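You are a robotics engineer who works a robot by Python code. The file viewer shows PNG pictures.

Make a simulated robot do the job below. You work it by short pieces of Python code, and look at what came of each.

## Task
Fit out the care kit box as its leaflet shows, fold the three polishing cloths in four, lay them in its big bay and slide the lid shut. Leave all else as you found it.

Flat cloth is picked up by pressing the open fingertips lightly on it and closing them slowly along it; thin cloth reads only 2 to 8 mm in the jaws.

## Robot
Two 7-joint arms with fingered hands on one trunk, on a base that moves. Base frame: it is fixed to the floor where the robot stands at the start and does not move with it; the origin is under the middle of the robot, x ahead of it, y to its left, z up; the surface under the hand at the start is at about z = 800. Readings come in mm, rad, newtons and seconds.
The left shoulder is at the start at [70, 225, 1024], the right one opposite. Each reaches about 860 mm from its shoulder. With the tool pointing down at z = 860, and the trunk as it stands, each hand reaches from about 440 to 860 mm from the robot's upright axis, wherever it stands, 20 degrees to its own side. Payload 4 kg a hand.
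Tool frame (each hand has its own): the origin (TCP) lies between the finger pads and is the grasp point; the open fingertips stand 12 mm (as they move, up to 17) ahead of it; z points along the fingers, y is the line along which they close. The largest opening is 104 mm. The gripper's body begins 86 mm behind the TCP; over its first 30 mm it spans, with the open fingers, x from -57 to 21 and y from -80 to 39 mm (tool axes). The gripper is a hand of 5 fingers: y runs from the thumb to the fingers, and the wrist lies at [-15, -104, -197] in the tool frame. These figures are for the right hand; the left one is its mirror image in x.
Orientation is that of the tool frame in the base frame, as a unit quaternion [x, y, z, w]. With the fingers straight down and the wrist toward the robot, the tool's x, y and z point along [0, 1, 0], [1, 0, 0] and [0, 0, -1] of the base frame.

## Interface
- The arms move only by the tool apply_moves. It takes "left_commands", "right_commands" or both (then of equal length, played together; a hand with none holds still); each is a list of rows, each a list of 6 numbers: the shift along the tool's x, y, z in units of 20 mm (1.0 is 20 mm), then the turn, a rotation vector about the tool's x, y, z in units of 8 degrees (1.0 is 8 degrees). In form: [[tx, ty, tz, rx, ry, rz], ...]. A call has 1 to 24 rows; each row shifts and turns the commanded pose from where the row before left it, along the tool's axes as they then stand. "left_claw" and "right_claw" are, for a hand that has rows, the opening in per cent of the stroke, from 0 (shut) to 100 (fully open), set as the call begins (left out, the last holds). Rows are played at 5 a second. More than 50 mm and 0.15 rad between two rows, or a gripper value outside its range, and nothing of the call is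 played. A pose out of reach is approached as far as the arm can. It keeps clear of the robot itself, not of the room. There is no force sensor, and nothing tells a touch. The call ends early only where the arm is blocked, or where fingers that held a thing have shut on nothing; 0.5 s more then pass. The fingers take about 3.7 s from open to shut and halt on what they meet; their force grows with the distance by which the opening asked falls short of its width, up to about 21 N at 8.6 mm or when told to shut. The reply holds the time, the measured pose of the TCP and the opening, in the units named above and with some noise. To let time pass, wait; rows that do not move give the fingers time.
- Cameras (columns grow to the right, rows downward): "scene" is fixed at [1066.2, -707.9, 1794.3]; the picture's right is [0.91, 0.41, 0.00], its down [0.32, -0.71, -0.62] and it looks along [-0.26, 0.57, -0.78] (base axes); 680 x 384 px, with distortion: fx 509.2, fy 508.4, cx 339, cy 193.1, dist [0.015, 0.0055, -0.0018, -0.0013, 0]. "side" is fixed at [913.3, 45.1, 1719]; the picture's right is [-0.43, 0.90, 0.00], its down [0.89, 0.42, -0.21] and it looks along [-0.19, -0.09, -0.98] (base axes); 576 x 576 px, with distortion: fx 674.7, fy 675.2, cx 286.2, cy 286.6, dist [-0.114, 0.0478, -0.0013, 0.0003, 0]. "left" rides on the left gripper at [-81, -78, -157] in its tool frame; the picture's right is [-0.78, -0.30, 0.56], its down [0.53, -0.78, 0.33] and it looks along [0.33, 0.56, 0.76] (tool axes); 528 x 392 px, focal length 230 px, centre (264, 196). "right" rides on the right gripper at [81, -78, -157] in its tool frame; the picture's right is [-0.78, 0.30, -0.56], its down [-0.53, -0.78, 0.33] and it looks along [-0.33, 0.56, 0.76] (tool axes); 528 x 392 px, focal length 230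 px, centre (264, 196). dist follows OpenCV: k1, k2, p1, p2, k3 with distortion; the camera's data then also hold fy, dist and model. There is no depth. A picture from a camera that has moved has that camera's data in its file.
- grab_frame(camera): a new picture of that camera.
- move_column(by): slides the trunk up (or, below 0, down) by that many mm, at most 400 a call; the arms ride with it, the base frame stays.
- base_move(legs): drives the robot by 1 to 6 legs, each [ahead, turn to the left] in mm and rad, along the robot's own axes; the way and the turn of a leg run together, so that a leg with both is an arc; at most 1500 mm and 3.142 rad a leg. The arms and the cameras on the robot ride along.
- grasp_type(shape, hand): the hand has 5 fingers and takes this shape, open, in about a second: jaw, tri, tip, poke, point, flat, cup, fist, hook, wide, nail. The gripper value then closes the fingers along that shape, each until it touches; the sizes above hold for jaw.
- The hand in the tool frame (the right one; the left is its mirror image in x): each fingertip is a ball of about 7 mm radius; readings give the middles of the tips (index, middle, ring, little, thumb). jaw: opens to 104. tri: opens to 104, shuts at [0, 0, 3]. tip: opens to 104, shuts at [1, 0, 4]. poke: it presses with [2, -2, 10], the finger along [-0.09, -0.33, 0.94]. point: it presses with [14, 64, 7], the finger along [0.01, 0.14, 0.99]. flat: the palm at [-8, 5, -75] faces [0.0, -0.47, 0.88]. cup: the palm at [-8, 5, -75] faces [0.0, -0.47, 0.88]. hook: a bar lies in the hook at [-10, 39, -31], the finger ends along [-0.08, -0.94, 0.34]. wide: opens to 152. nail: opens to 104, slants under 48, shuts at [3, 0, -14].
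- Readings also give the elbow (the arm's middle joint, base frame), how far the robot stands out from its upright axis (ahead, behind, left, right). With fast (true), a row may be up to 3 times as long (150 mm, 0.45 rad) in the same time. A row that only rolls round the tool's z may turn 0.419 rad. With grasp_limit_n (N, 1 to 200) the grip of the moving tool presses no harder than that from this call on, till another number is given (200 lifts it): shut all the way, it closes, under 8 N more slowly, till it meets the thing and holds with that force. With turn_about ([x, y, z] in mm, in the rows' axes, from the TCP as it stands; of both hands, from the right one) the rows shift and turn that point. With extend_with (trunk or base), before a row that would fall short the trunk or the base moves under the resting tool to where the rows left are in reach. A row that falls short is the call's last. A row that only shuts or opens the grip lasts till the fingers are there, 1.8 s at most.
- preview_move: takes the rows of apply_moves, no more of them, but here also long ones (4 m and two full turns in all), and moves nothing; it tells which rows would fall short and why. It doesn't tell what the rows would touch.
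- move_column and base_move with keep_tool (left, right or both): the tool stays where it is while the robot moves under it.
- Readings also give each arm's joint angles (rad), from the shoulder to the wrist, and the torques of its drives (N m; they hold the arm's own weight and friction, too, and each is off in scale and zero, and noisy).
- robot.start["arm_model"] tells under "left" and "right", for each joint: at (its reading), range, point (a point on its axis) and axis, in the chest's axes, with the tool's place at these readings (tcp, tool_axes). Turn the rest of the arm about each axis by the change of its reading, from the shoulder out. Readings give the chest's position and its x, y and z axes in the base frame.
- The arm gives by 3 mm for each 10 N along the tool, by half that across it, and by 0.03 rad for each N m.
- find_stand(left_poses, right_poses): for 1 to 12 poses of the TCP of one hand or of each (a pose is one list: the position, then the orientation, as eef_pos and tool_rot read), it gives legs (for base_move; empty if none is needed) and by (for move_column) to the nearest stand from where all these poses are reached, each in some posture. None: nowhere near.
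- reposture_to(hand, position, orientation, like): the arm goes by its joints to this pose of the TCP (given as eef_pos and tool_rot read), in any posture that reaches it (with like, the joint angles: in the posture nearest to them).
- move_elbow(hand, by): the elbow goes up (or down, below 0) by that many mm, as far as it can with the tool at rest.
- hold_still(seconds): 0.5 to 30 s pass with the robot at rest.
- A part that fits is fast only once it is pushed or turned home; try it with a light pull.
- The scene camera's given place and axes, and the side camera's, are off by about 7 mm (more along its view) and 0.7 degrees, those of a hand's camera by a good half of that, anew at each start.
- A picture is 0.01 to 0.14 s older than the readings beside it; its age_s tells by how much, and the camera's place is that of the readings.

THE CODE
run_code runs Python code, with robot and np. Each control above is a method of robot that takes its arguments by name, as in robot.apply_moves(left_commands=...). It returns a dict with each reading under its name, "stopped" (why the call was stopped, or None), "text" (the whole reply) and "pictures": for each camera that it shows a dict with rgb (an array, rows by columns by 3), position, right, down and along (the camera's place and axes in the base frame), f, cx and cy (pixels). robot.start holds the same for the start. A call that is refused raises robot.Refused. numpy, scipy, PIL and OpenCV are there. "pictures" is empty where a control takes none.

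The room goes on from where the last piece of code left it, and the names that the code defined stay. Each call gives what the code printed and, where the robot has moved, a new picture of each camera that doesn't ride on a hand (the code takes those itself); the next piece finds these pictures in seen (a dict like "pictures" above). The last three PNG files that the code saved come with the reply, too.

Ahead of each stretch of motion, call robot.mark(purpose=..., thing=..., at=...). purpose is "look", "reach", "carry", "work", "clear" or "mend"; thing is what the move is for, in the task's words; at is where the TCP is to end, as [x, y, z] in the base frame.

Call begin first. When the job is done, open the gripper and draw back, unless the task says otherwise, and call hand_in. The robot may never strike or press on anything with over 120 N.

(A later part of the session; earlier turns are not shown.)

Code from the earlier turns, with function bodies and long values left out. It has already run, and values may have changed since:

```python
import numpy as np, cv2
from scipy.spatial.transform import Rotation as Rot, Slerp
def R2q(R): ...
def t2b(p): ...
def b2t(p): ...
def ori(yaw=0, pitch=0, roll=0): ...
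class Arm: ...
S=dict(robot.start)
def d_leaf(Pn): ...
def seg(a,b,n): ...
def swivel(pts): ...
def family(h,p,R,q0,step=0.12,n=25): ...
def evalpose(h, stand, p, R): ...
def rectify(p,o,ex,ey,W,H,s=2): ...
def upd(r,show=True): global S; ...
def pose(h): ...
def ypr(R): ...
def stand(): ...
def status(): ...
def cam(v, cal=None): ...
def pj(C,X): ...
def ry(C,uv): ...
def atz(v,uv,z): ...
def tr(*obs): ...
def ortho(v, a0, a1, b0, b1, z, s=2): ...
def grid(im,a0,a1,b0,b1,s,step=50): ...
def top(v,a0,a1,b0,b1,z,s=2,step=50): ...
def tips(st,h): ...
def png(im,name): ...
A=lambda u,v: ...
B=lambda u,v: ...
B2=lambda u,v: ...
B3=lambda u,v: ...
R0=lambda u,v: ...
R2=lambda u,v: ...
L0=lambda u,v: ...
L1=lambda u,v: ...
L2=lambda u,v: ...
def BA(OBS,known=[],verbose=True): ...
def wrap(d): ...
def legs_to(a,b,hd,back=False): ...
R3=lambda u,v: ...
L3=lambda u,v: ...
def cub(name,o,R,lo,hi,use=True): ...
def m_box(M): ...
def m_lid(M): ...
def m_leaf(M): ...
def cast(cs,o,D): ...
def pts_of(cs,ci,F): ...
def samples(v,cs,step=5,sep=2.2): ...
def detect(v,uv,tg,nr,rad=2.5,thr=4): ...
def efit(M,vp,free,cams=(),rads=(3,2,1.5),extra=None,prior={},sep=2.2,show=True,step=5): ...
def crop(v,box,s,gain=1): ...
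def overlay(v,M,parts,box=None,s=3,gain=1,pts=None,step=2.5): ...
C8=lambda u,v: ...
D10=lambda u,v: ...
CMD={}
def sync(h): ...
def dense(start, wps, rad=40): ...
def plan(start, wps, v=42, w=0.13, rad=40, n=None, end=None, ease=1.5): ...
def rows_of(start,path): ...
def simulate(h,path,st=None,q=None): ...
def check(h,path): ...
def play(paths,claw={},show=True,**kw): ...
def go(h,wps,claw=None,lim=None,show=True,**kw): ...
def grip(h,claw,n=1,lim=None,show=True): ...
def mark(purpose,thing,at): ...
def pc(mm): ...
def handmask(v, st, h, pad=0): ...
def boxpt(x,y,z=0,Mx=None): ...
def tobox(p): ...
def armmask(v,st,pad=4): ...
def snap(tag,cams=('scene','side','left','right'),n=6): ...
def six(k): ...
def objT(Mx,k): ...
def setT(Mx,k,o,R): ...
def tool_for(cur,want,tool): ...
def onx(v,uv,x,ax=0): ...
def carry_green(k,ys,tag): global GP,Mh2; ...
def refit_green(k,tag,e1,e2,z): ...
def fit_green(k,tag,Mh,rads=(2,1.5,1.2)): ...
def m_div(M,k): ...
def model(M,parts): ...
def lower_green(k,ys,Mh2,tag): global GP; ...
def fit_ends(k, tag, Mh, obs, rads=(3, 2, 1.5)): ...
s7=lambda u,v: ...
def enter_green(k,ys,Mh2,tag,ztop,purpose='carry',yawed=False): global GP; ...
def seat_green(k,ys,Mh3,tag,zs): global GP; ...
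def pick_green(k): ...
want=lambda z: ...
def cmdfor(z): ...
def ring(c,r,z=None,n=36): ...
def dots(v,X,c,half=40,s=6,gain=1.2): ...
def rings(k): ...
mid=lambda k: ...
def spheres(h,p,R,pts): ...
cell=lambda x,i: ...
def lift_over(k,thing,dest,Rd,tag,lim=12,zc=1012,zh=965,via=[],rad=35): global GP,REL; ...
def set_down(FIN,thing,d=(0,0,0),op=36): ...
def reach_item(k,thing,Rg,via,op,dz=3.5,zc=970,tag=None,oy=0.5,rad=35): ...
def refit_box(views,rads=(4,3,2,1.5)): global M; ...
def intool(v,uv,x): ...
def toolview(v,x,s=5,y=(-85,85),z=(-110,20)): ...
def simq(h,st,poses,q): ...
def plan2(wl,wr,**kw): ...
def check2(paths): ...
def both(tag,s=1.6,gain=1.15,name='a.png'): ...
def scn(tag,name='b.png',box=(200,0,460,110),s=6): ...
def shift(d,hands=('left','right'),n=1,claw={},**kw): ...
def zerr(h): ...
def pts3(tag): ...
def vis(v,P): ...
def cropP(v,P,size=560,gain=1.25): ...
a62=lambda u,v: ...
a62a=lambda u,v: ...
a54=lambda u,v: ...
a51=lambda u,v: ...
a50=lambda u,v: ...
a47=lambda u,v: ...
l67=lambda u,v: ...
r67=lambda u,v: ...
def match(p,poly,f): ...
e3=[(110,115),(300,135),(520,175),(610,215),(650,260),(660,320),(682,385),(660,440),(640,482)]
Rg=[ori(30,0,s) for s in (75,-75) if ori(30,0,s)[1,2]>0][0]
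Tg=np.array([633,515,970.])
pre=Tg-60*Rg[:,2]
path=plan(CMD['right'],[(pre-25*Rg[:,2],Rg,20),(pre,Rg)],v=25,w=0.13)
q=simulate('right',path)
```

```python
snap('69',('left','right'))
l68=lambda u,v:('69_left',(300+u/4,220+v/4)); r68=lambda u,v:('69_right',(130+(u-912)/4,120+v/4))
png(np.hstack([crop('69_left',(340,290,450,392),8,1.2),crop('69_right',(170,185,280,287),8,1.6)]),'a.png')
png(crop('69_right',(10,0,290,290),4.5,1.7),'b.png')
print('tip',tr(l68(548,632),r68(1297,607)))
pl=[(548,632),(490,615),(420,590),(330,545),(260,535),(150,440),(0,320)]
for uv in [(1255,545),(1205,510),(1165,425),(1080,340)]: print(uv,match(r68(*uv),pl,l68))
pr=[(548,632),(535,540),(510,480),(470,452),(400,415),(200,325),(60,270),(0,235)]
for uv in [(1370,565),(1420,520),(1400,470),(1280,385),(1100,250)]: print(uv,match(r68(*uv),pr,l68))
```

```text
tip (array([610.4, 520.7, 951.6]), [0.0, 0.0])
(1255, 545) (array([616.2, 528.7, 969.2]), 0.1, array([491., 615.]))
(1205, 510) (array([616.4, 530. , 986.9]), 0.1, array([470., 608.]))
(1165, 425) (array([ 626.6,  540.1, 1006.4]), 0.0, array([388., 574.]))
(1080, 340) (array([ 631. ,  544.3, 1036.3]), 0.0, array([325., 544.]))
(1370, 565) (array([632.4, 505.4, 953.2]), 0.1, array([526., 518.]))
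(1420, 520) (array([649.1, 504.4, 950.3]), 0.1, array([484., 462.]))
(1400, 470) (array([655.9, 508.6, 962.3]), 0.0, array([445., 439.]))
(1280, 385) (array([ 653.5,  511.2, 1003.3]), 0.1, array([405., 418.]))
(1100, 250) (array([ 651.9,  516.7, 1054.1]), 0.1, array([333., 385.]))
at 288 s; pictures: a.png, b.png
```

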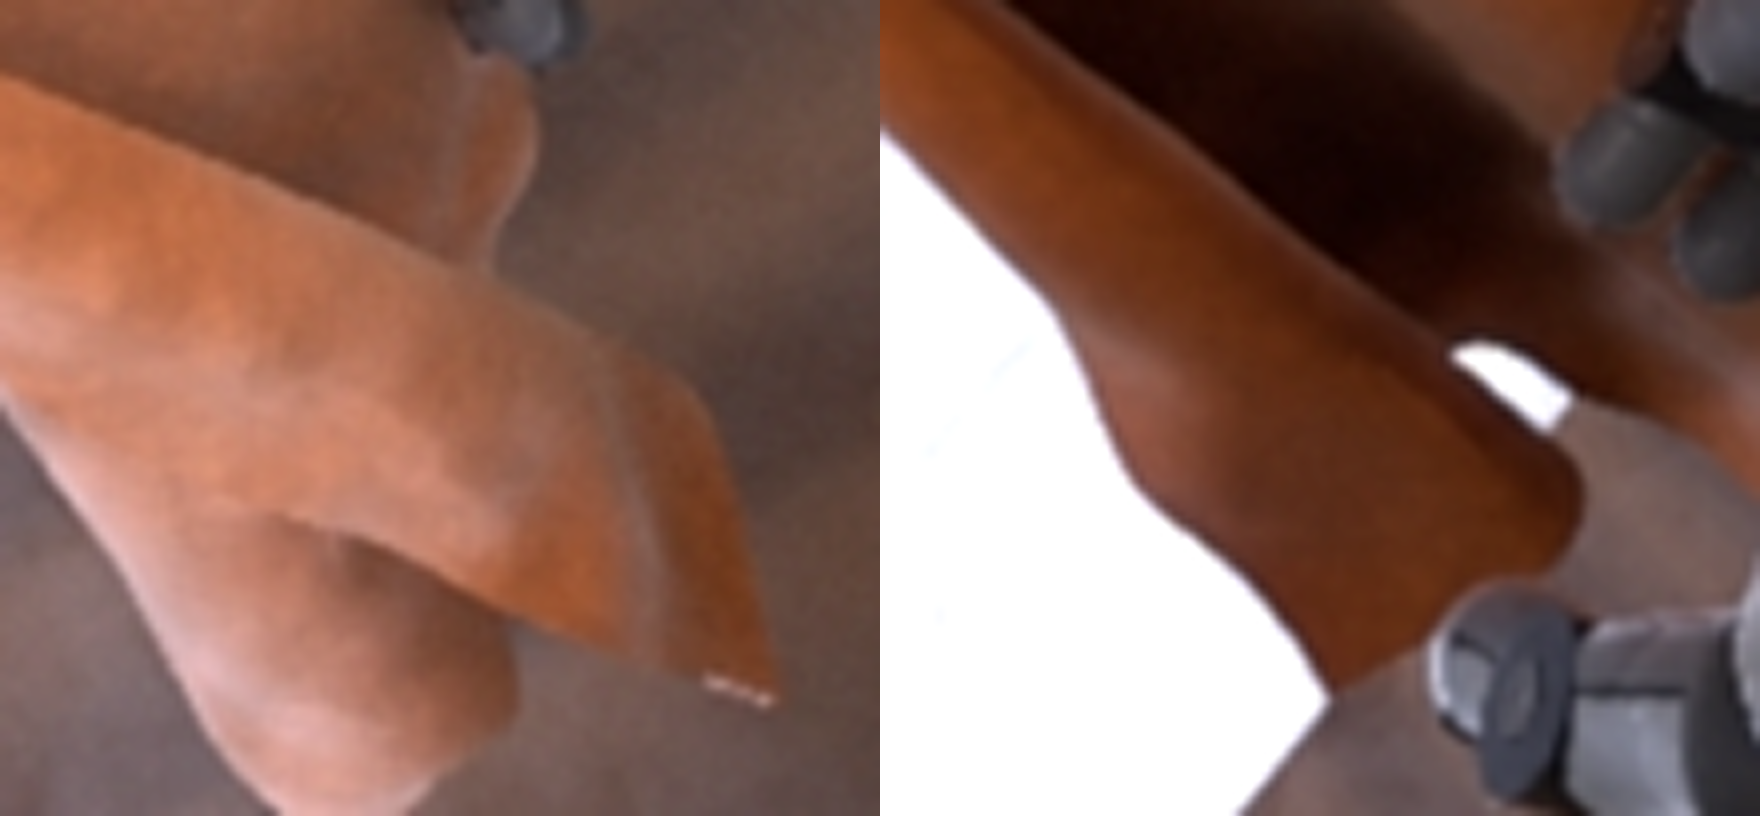

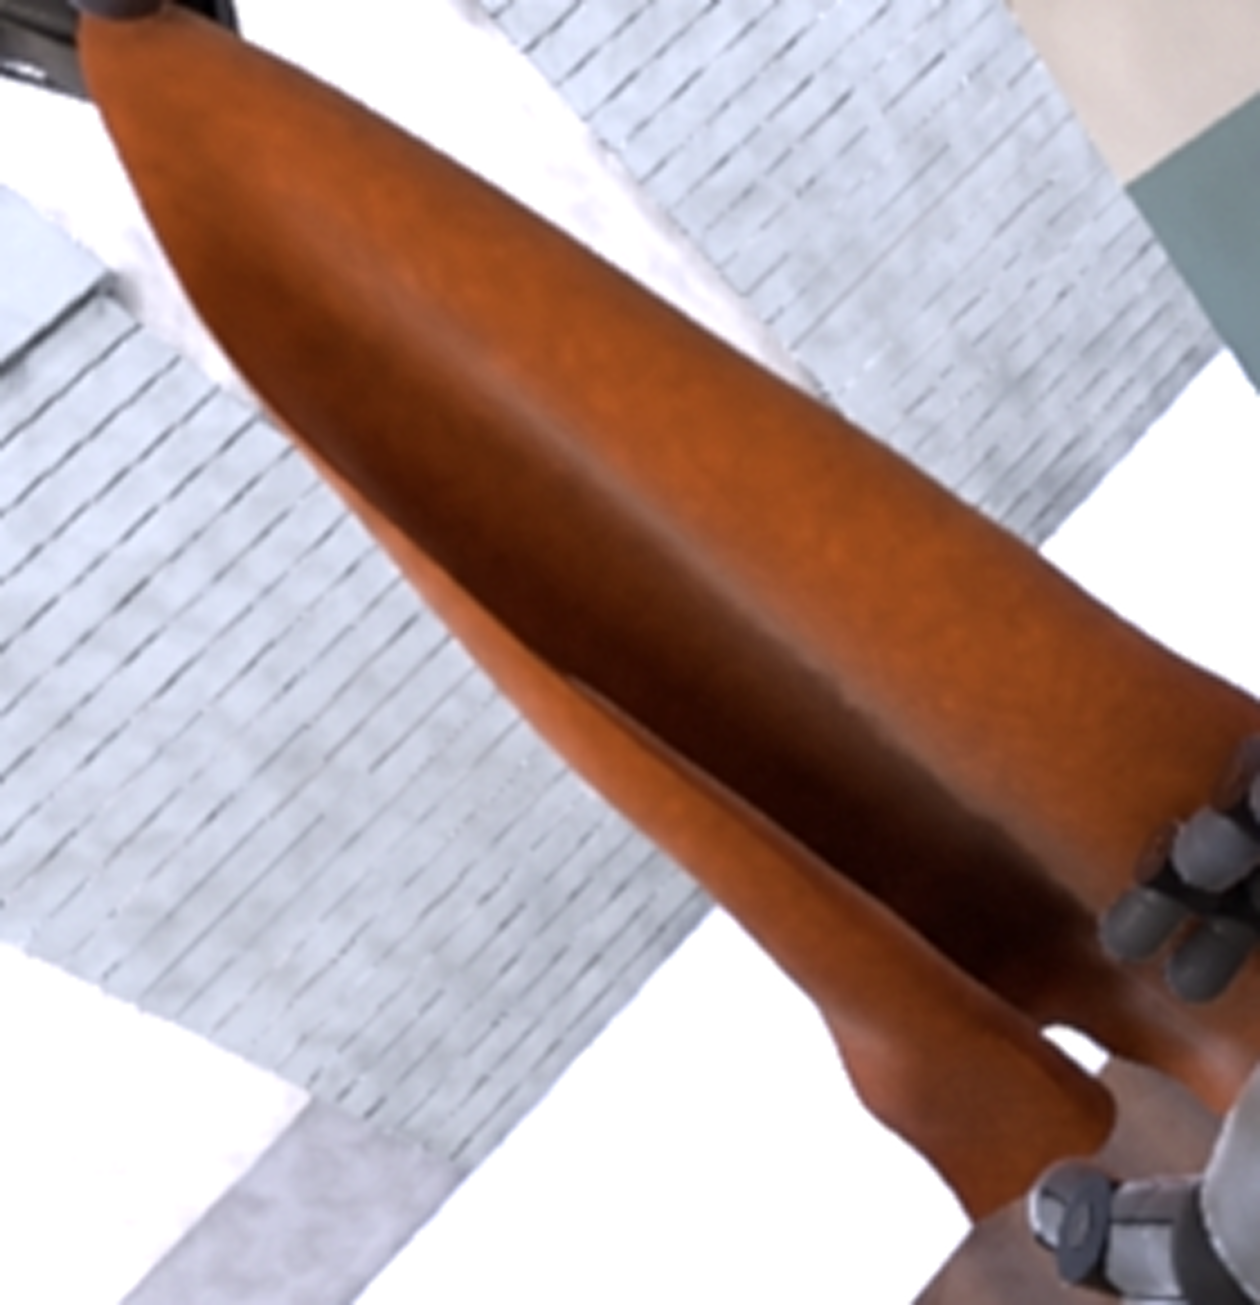

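```python
Tg=np.array([638,517,967.])
go('right',[(Tg,Rg)],claw=pc(46),v=16)
both('70a')
png(np.hstack([crop('70a_left',(300,220,528,392),4,1.2),crop('70a_right',(130,120,358,292),4,1.5)]),'a.png')
```

```text
t 289.7 stand [ 137.2  286.1    2.1 1290.6]
  right [639.7 518.  969. ] [30.  -0.1 75. ] err [1.7 1.  2. ] [-0.   0.1 -0. ] w 43.4 elb [ 525.6   68.3 1178. ] q [1.25, 0.07, -2.05, 1.1, 0.84, 0.45, 1.95]
at 292 s; pictures: scene, side, a.png
```

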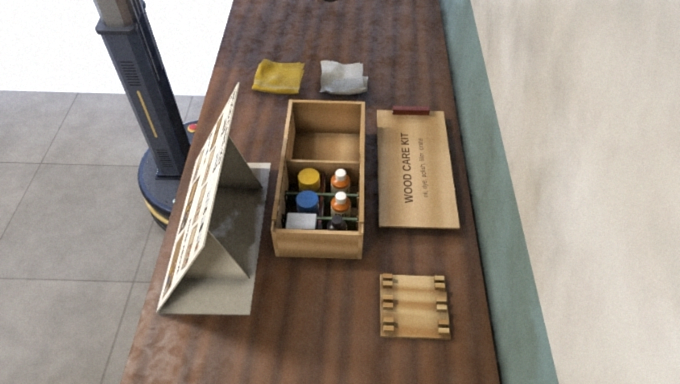

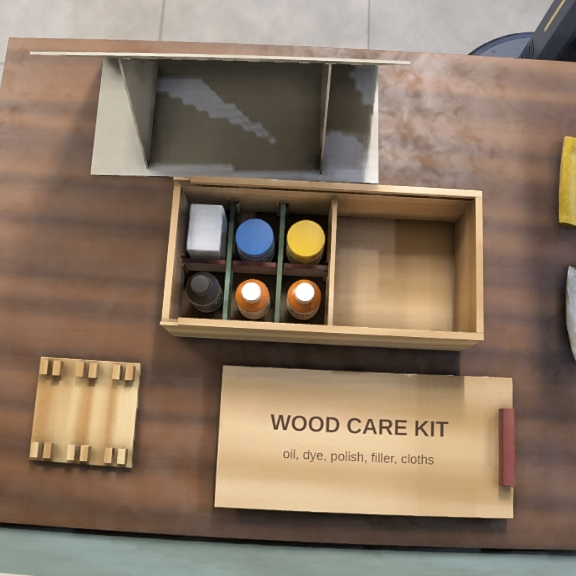

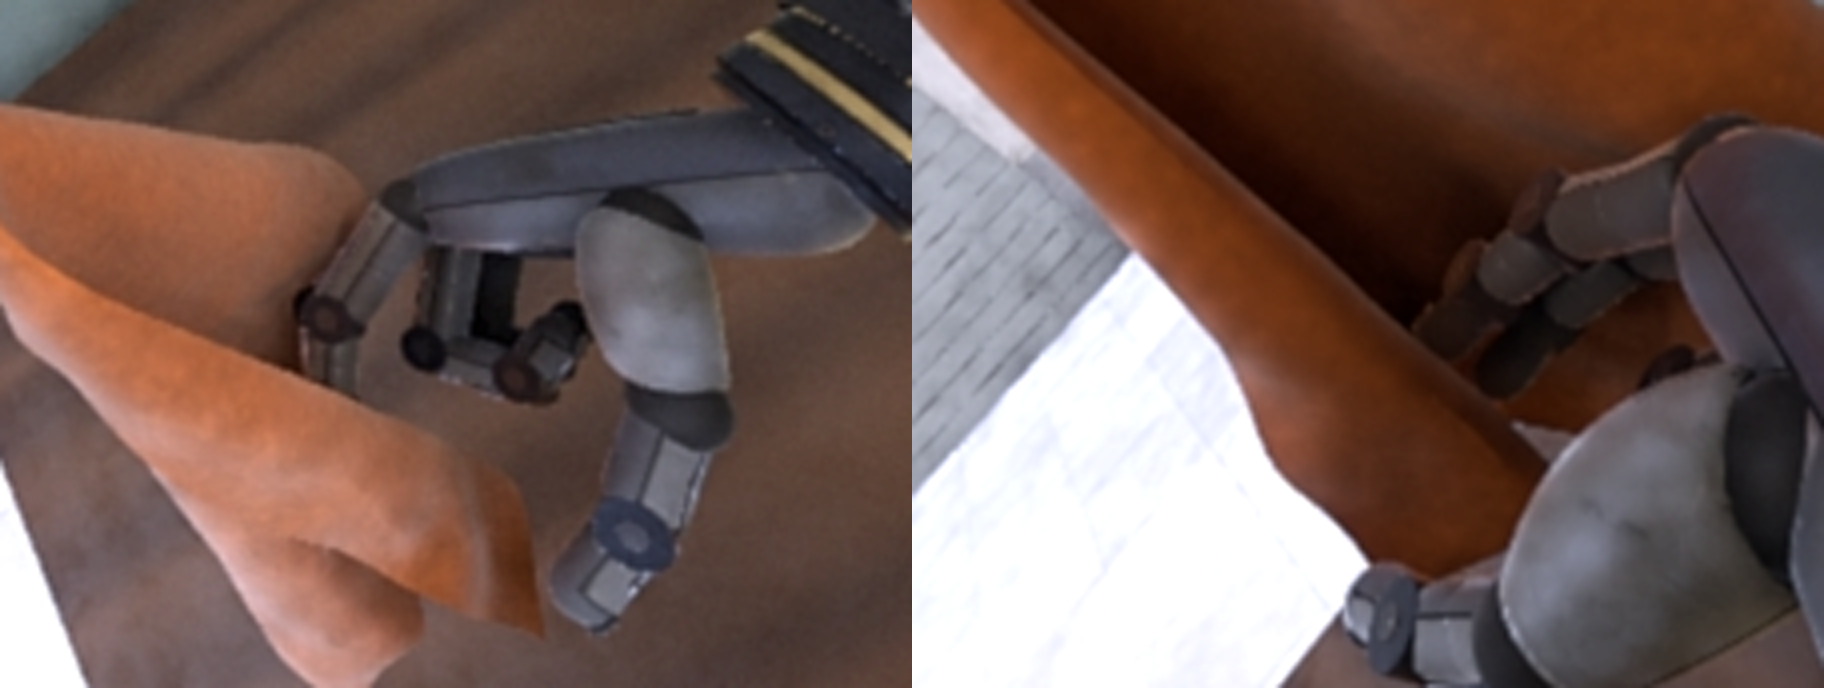

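```python
mark('work','orange cloth',[633,520,966])
play({'right':plan(CMD['right'],[([633,520,965.5],Rg)],n=3)+[(np.array([633,520,965.5]),Rg)]*6},{'right':0})
both('70')
png(np.hstack([crop('70_left',(300,220,528,392),4,1.2),crop('70_right',(130,120,358,292),4,1.5)]),'b.png')
```

```text
t 294.7 stand [ 137.2  286.1    2.1 1290.6]
  right [634.7 520.7 967.1] [30.  -0.1 75. ] err [1.7 0.7 1.6] [-0.   0.1 -0. ] w 0.0 elb [ 524.3   67.7 1174. ] q [1.24, 0.07, -2.04, 1.11, 0.84, 0.44, 1.93]
at 297 s; pictures: scene, side, a.png, b.png
```

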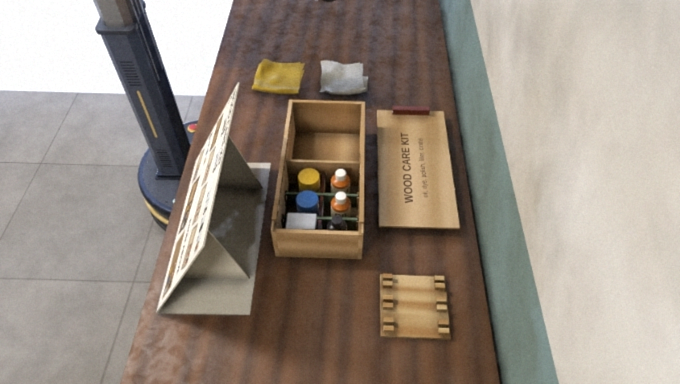

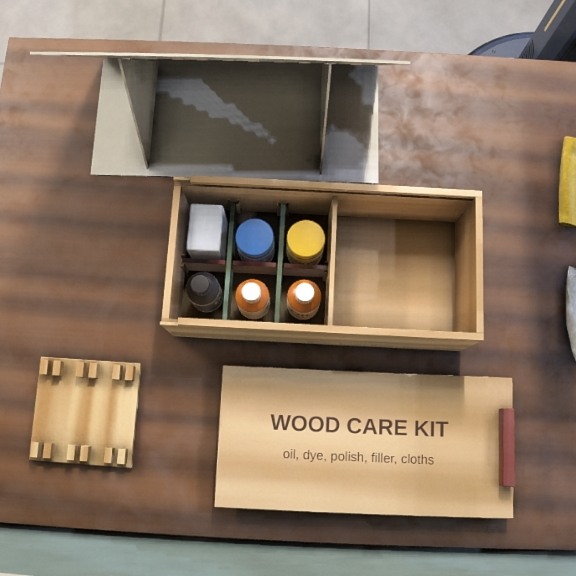

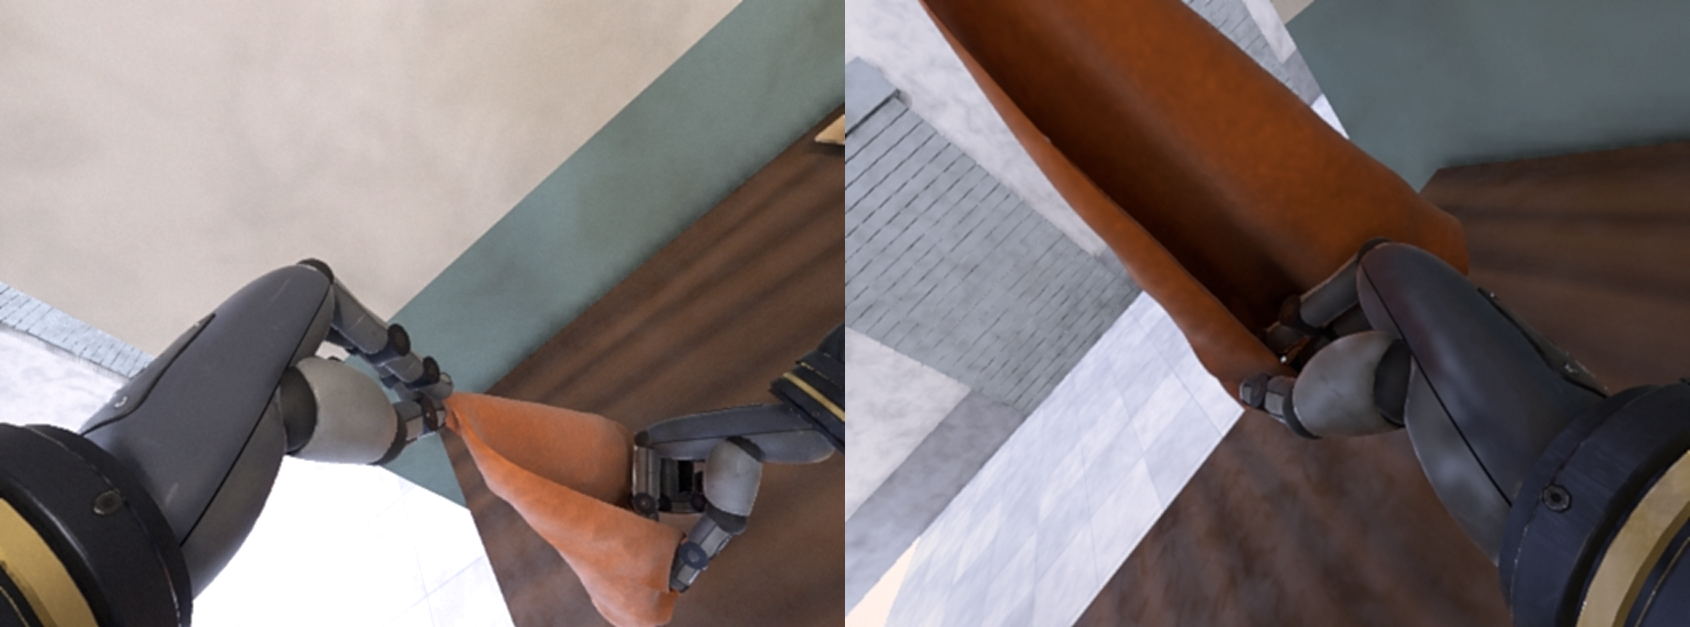

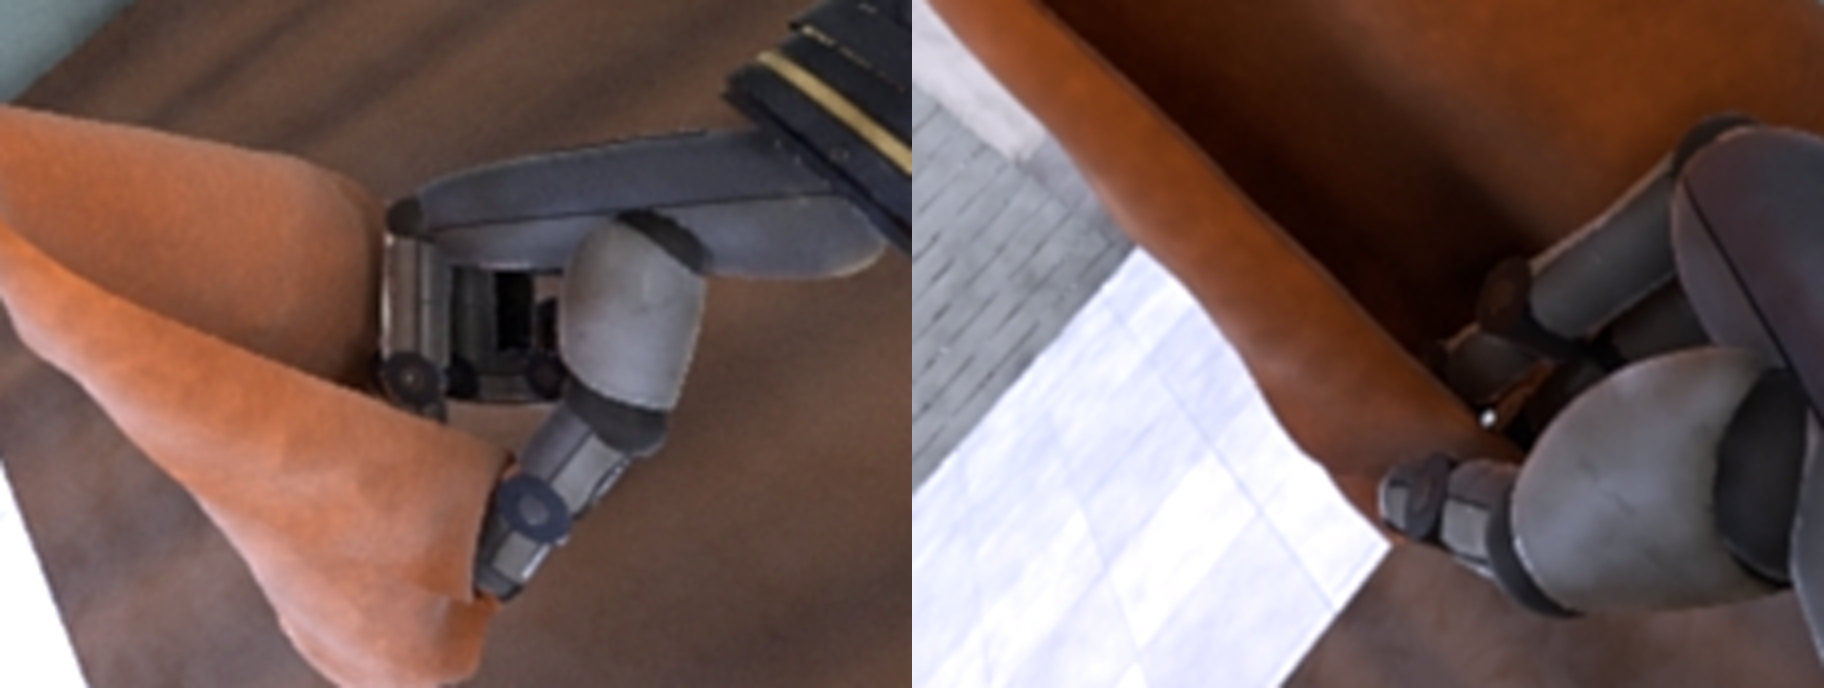

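```python
def arc2(pl1,pr1,Rl1,Rr1,n,D=None):
    pl0,Rl0=CMD['left']; pr0,Rr0=CMD['right']; pl1=np.array(pl1,float); pr1=np.array(pr1,float)
    d0,d1=pr0-pl0,pr1-pl1; L0,L1=np.linalg.norm(d0),np.linalg.norm(d1); u0,u1=d0/L0,d1/L1; om=np.arccos(np.clip(u0@u1,-1,1))
    out={'left':[],'right':[]}
    sl=Slerp([0,1],Rot.from_matrix([Rl0,Rl1])); sr=Slerp([0,1],Rot.from_matrix([Rr0,Rr1]))
    for i in range(1,n+1):
        t=i/n; f=t*t*(3-2*t)*0.6+0.4*t
        u=(np.sin((1-f)*om)*u0+np.sin(f*om)*u1)/np.sin(om); L=L0+(L1-L0)*f-(D or 0)*np.sin(np.pi*f)
        pl=pl0+(pl1-pl0)*f
        out['left'].append((pl,sl(f).as_matrix())); out['right'].append((pl+u*L,sr(f).as_matrix()))
    return out
mark('work','orange cloth',[770,318,1100])
paths=arc2([770,554,1100],[770,318,1100],ori(-10,22),ori(10,22,8),18,D=8)
if check2(paths): play(paths)
both('71'); scn('71')
```

```text
sim left rows 18 ikerr 0.000 leaflet 693 swivel 78..80 (end 80) reach 417 limit 0.41 q [1.16, 1.03, -1.2, 1.85, 0.7, -0.82, 0.82]
sim right rows 18 ikerr 0.000 leaflet 120 swivel 87..104 (end 91) reach 558 limit 0.51 q [1.51, 0.45, -1.65, 1.76, 0.48, -1.08, 1.52]
preview: ['every row is in reach']
t 301.4 stand [ 137.3  286.3    2.1 1289.9]
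  left [ 769.5  554.1 1099.8] [-10.2  21.9   0.2] err [-0.5  0.1 -0.2] [ 0.2  0.1 -0.2] w 0.0 elb [ 362.4  792.6 1225. ] q [1.17, 1.03, -1.2, 1.85, 0.7, -0.82, 0.82]
  right [ 772.2  319.2 1101.3] [ 9.9 21.8  8. ] err [2.2 1.2 1.3] [-0.1  0.2 -0.2] w 0.0 elb [ 526.   -47.8 1276. ] q [1.53, 0.44, -1.67, 1.75, 0.5, -1.07, 1.53]
at 302 s; pictures: scene, side, a.png, b.png
```

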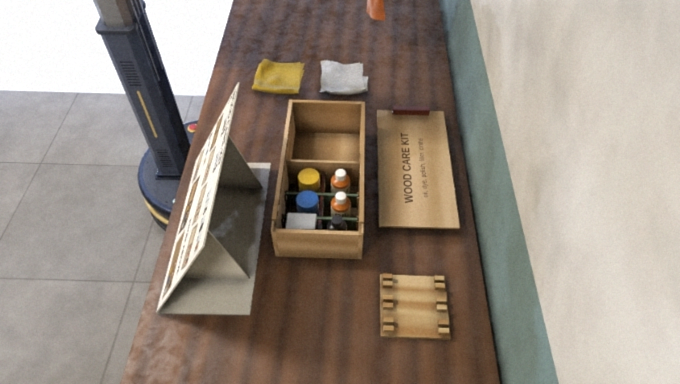

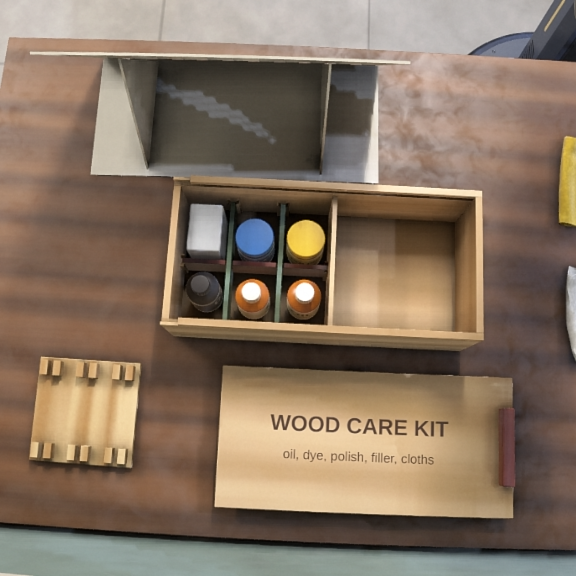

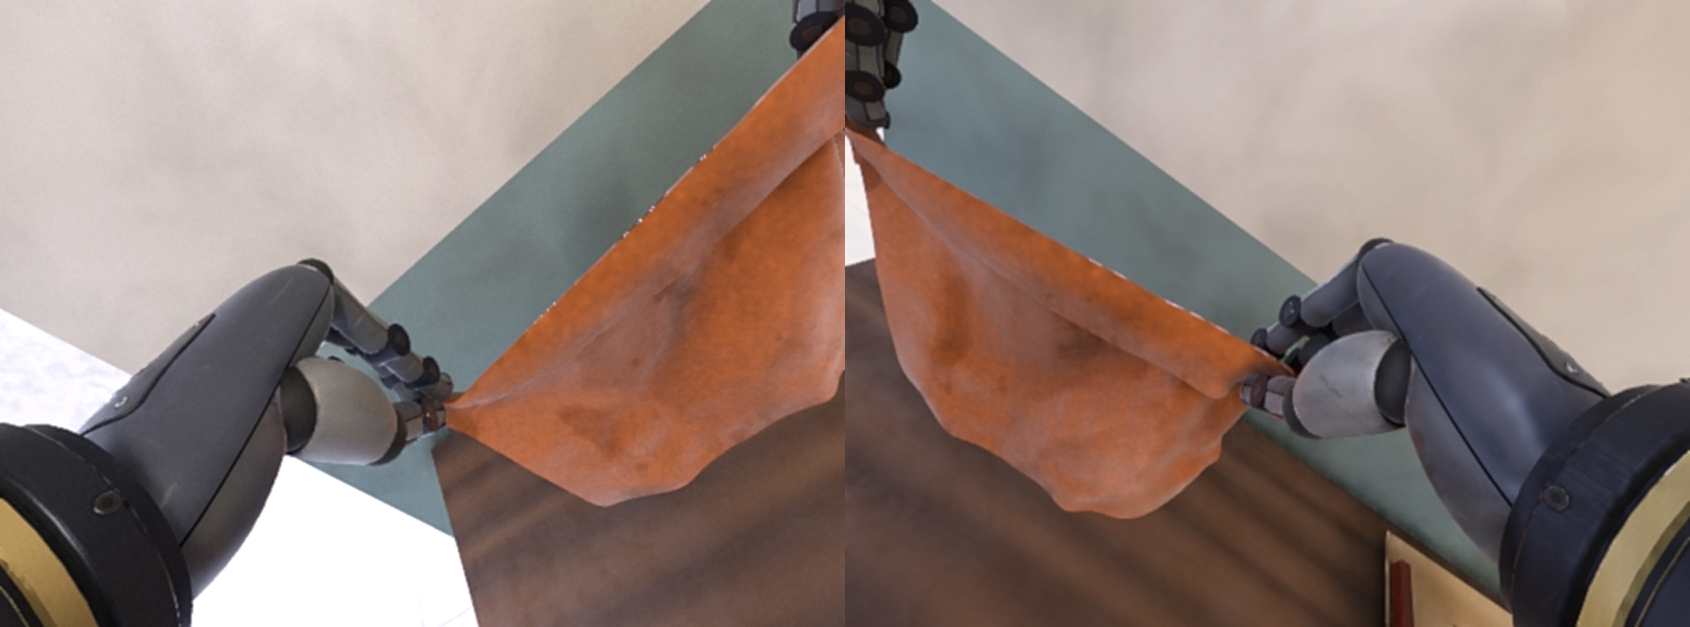

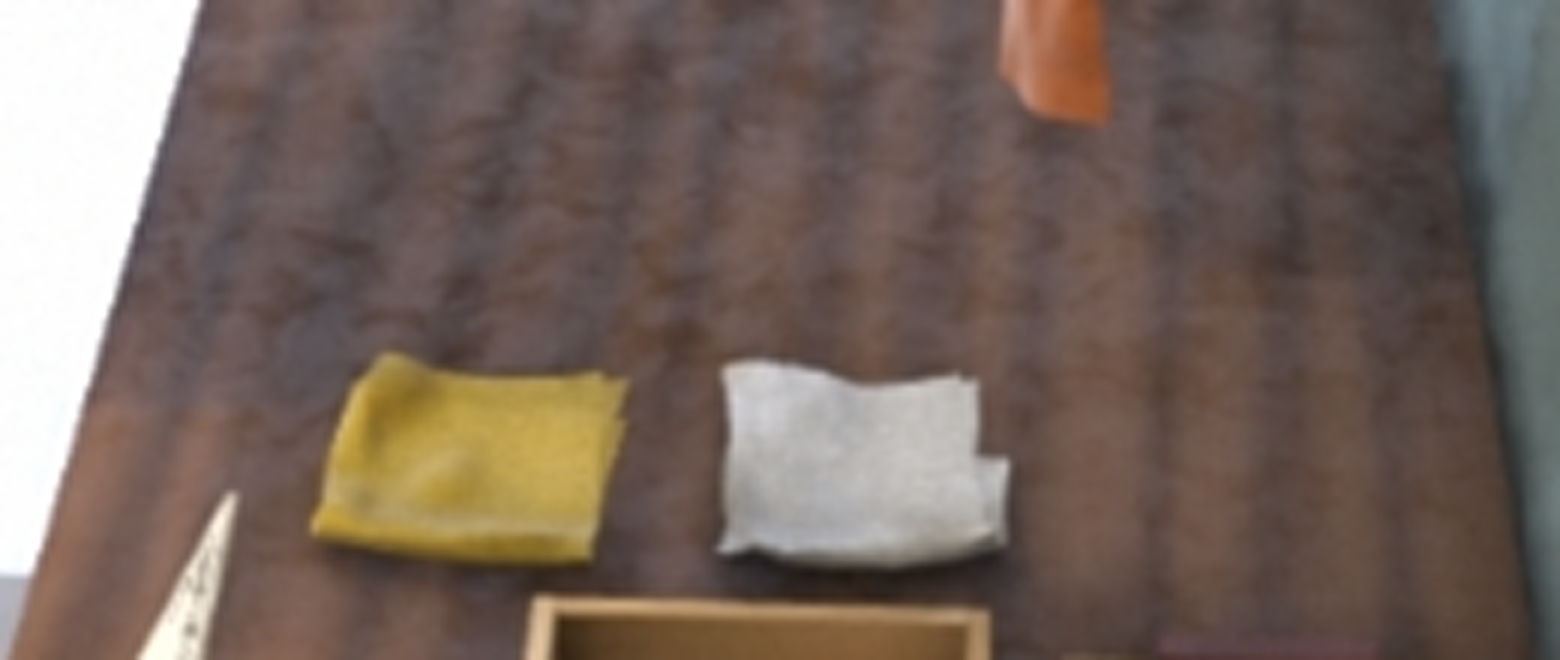

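```python
both('72')
ll,rr,sc=pts3('72')
png(np.hstack([crop('72_left',(260,60,528,340),3.3,1.2),crop('72_right',(0,60,268,340),3.3,1.3)]),'a.png')
lo=[(450,425),(530,468),(605,505),(645,493),(685,487),(715,460),(760,432),(828,402),(843,375)]
for uv in [(900,360),(925,405),(950,435),(1000,455),(1045,485),(1065,510),(1120,517),(1160,505),(1215,460)]: print(uv,match(rr(uv),lo,lambda u,v:ll((u,v))))
ro=[(1065,510),(1120,517),(1160,505),(1215,460),(1222,437),(1240,410)]
for uv in [(1108,125),(1030,112),(1002,75)]: print(uv,match(sc(uv),ro,lambda u,v:rr((u,v))))
```

```text
(900, 360) (array([775.9, 538.8, 900.8]), 0.2, array([595., 500.]))
(925, 405) (array([761.7, 500. , 895.1]), 0.0, array([653., 492.]))
(950, 435) (array([764.1, 479.5, 867.9]), 0.0, array([685., 487.]))
(1000, 455) (array([856.9, 492.8, 653.5]), 0.1, array([664., 490.]))
(1045, 485) (array([731.7, 384.1, 963.7]), 0.0, array([843., 375.]))
(1065, 510) (array([762.4, 369.9, 867.7]), 0.0, array([821., 405.]))
(1120, 517) (array([  78. ,  437.9, 2516.9]), 0.0, array([643., 494.]))
(1160, 505) (array([ 394.2,  416.8, 1691.9]), 0.1, array([584., 495.]))
(1215, 460) (array([ 434.1,  413.4, 1501.5]), 0.3, array([516., 460.]))
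(1108, 125) (array([808.7, 299.5, 902.4]), 0.3, array([1178.,  490.]))
(1030, 112) (array([771. , 329.3, 889.8]), 0.0, array([1121.,  517.]))
(1002, 75) (array([757. , 361.2, 890.5]), 0.0, array([1076.,  511.]))
at 302 s; pictures: a.png
```

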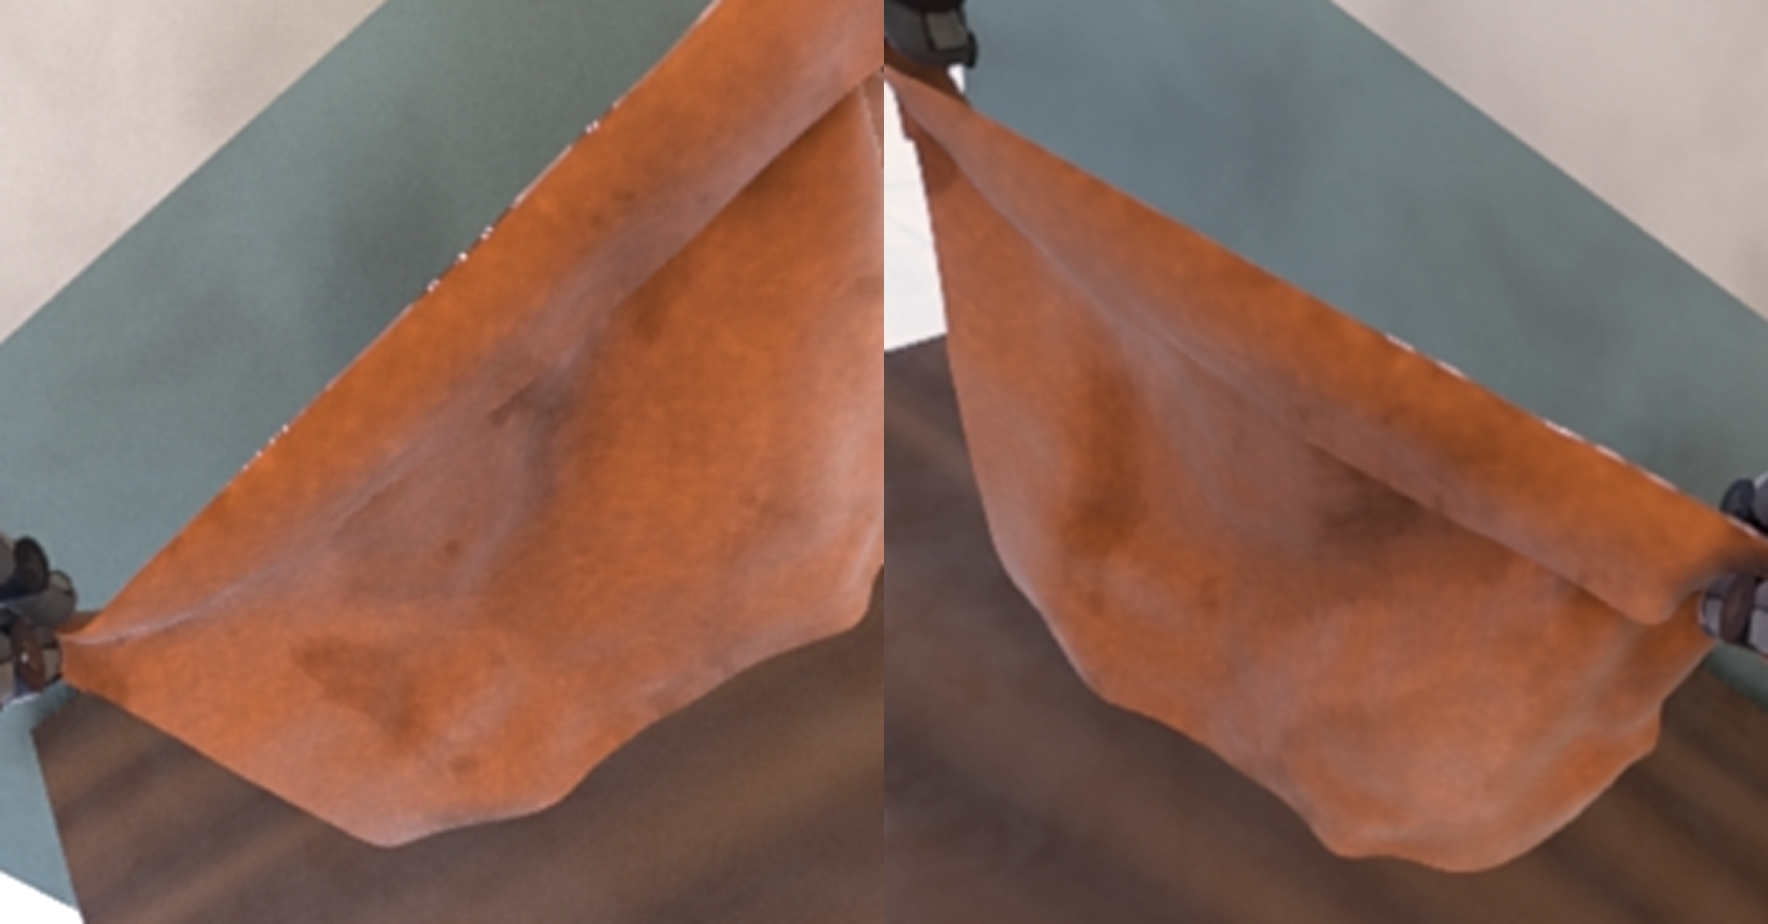

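```python
mark('work','orange cloth',[490,436,826])
def sw(b,y,r): return [([770,b,1035],ori(y,24,r),25),([725,b,1005],ori(y,26,r),30),([630,b,935],ori(y,26,r),50),([540,b,858],ori(y,24,r),30),([490,b,827],ori(y,22,r))]
paths=plan2(sw(554,-10,0),sw(318,10,4),v=22)
k=12
if check2(paths):
    play({h:paths[h][:k] for h in paths}); both('73a')
    scn('73a')
```

```text
sim left rows 21 ikerr 0.000 leaflet 661 swivel 81..111 (end 111) reach 422 limit 0.39 q [0.03, 1.2, -1.16, 2.1, -0.86, -0.77, 1.87]
sim right rows 21 ikerr 0.000 leaflet 120 swivel 71..93 (end 71) reach 445 limit 0.39 q [0.84, 0.29, -2.1, 1.95, -0.39, -1.62, 2.0]
preview: ['every row is in reach']
t 305.1 stand [ 136.7  286.     2.1 1289.8]
  left [626.3 553.8 932.4] [-9.8 26.1 -0. ] err [-1.4 -0.2  0.4] [-0.1 -0.1  0.1] w 0.0 elb [ 255.   815.5 1169.9] q [0.44, 1.2, -1.1, 2.11, -0.28, -0.68, 1.49]
  right [628.6 319.  934.1] [10.  25.8  4. ] err [0.9 1.  2.1] [ 0.   0.2 -0. ] w 0.0 elb [ 501.3  -34.3 1157. ] q [1.15, 0.39, -1.91, 1.98, -0.12, -1.42, 1.87]
at 306 s; pictures: scene, side, a.png, b.png
```

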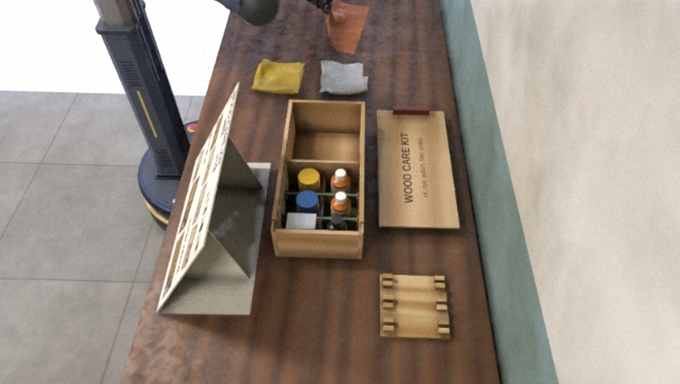

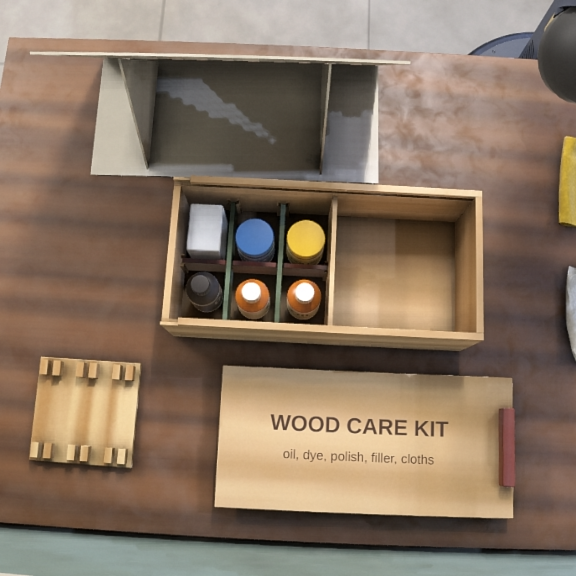

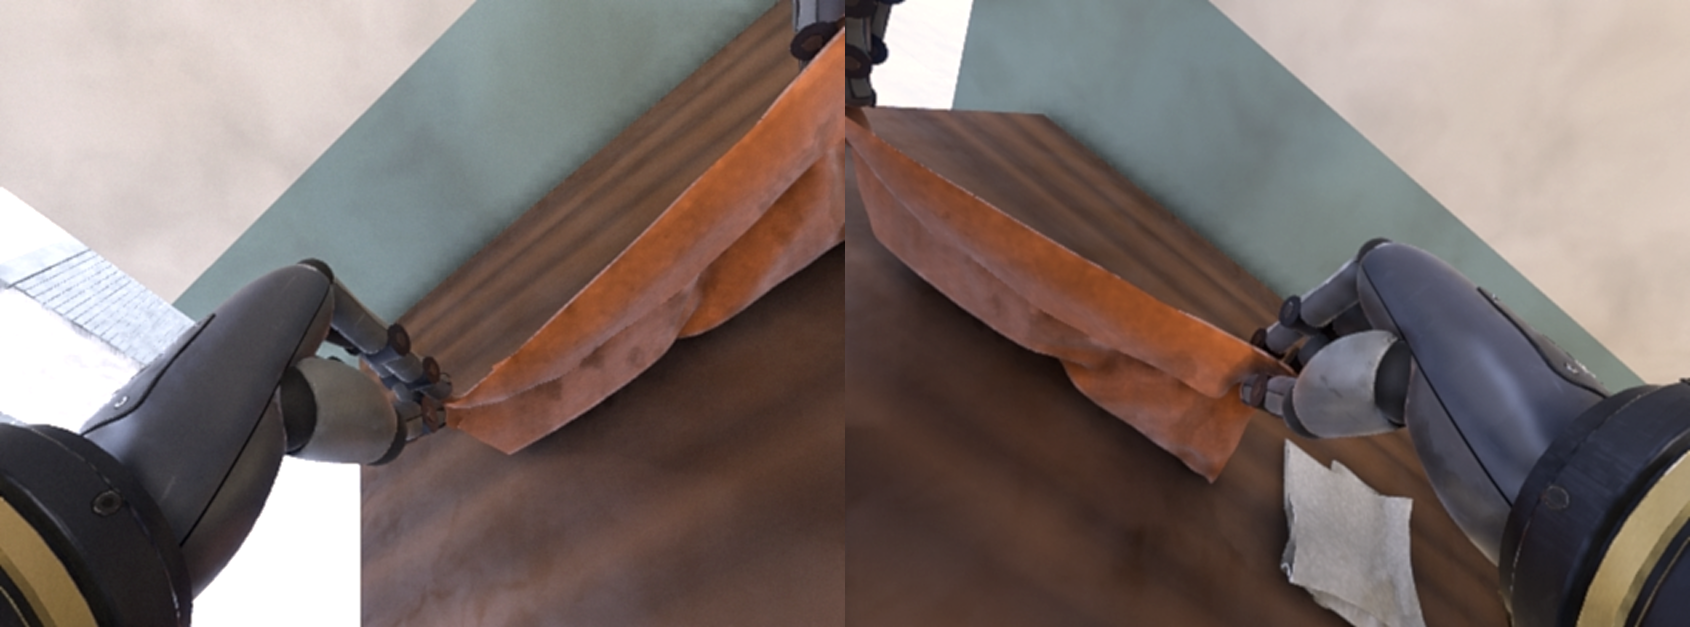

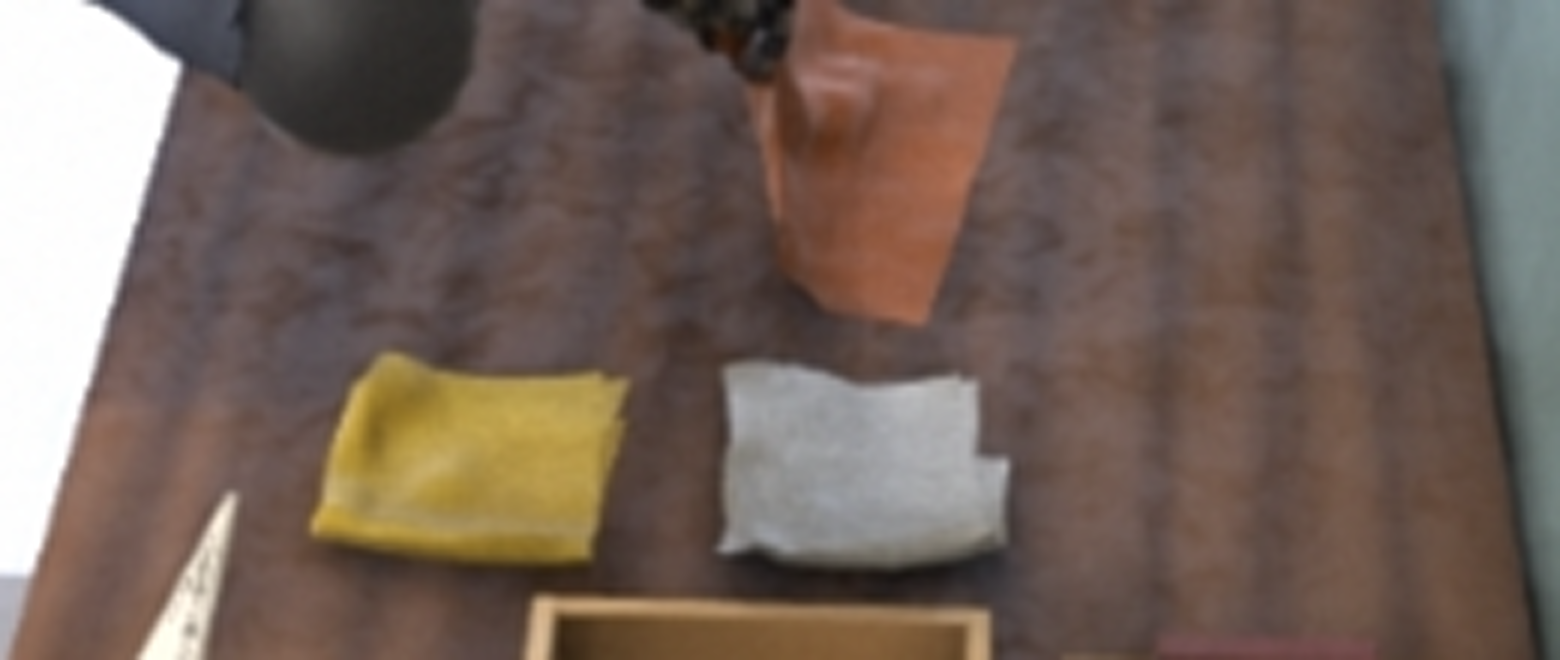

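```python
def sw(b,y,r,a): return [([a+48,b,862],ori(y,24,r),30),([a,b,828],ori(y,22,r))]
paths=plan2(sw(554,-10,0,508),sw(318,10,4,505),v=22)
if check2(paths): play(paths)
both('73b')
mark('clear','orange cloth',[540,436,915])
shift([-6,0,1],n=6,claw={'left':pc(44),'right':pc(44)})
paths=plan2([([497,558,860],ori(-12,20),20),([560,575,915],ori(-22,5))],[([494,314,860],ori(12,20,3),20),([560,285,915],ori(16,5))],v=28)
if check2(paths): play(paths)
both('73',name='c.png'); scn('73')
```

```text
sim left rows 9 ikerr 0.000 leaflet 661 swivel 92..106 (end 106) reach 359 limit 0.40 q [0.06, 1.19, -1.14, 2.08, -0.8, -0.73, 1.83]
sim right rows 9 ikerr 0.000 leaflet 121 swivel 74..87 (end 74) reach 396 limit 0.42 q [0.87, 0.3, -2.09, 1.94, -0.36, -1.58, 2.0]
preview: ['every row is in reach']
t 307.8 stand [ 137.1  285.9    2.1 1291. ]
  left [507.7 553.3 827.4] [-9.8 22.  -0.2] err [-0.3 -0.7 -0.6] [-0.1  0.1  0.1] w 0.0 elb [ 207.3  812.8 1151. ] q [0.08, 1.18, -1.16, 2.07, -0.81, -0.74, 1.84]
  right [505.2 319.6 830.3] [ 9.8 21.9  4.3] err [0.2 1.6 2.3] [ 0.3  0.2 -0.1] w 0.0 elb [ 456.9   -8.2 1077. ] q [0.87, 0.3, -2.09, 1.94, -0.36, -1.59, 2.0]
t 309.3 stand [ 137.   286.     2.1 1291. ]
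  left [501.3 553.1 828.1] [-9.9 21.9 -0.1] err [-0.7 -0.9 -0.9] [-0.   0.1  0.1] w 44.5 elb [ 204.5  813.9 1153. ] q [0.06, 1.19, -1.16, 2.09, -0.82, -0.75, 1.85]
  right [499.5 319.6 831.2] [ 9.8 22.   4.3] err [0.5 1.6 2.2] [ 0.2 -0.  -0.1] w 42.8 elb [ 455.1   -7.5 1075. ] q [0.86, 0.3, -2.09, 1.95, -0.37, -1.6, 2.0]
sim left rows 6 ikerr 0.000 leaflet 665 swivel 100..111 (end 100) reach 349 limit 0.30 q [0.67, 1.35, -1.27, 2.15, 0.53, -0.59, 0.81]
sim right rows 6 ikerr 0.000 leaflet 110 swivel 73..87 (end 87) reach 386 limit 0.38 q [1.2, 0.48, -1.88, 2.13, 0.28, -1.39, 1.67]
preview: ['every row is in reach']
t 311.0 stand [ 137.   285.8    2.1 1289.6]
  left [558.6 573.7 915.1] [-21.5   5.1  -0.1] err [-1.4 -1.3  0.1] [-0.2 -0.   0.4] w 44.5 elb [ 246.2  833.4 1222. ] q [0.65, 1.35, -1.25, 2.16, 0.52, -0.6, 0.83]
  right [561.1 286.2 917.3] [16.   5.   0.2] err [1.1 1.2 2.3] [0.2 0.1 0. ] w 42.8 elb [ 500.   -60.8 1176. ] q [1.21, 0.48, -1.87, 2.13, 0.29, -1.38, 1.67]
at 311 s; pictures: scene, side, a.png, c.png, b.png
```

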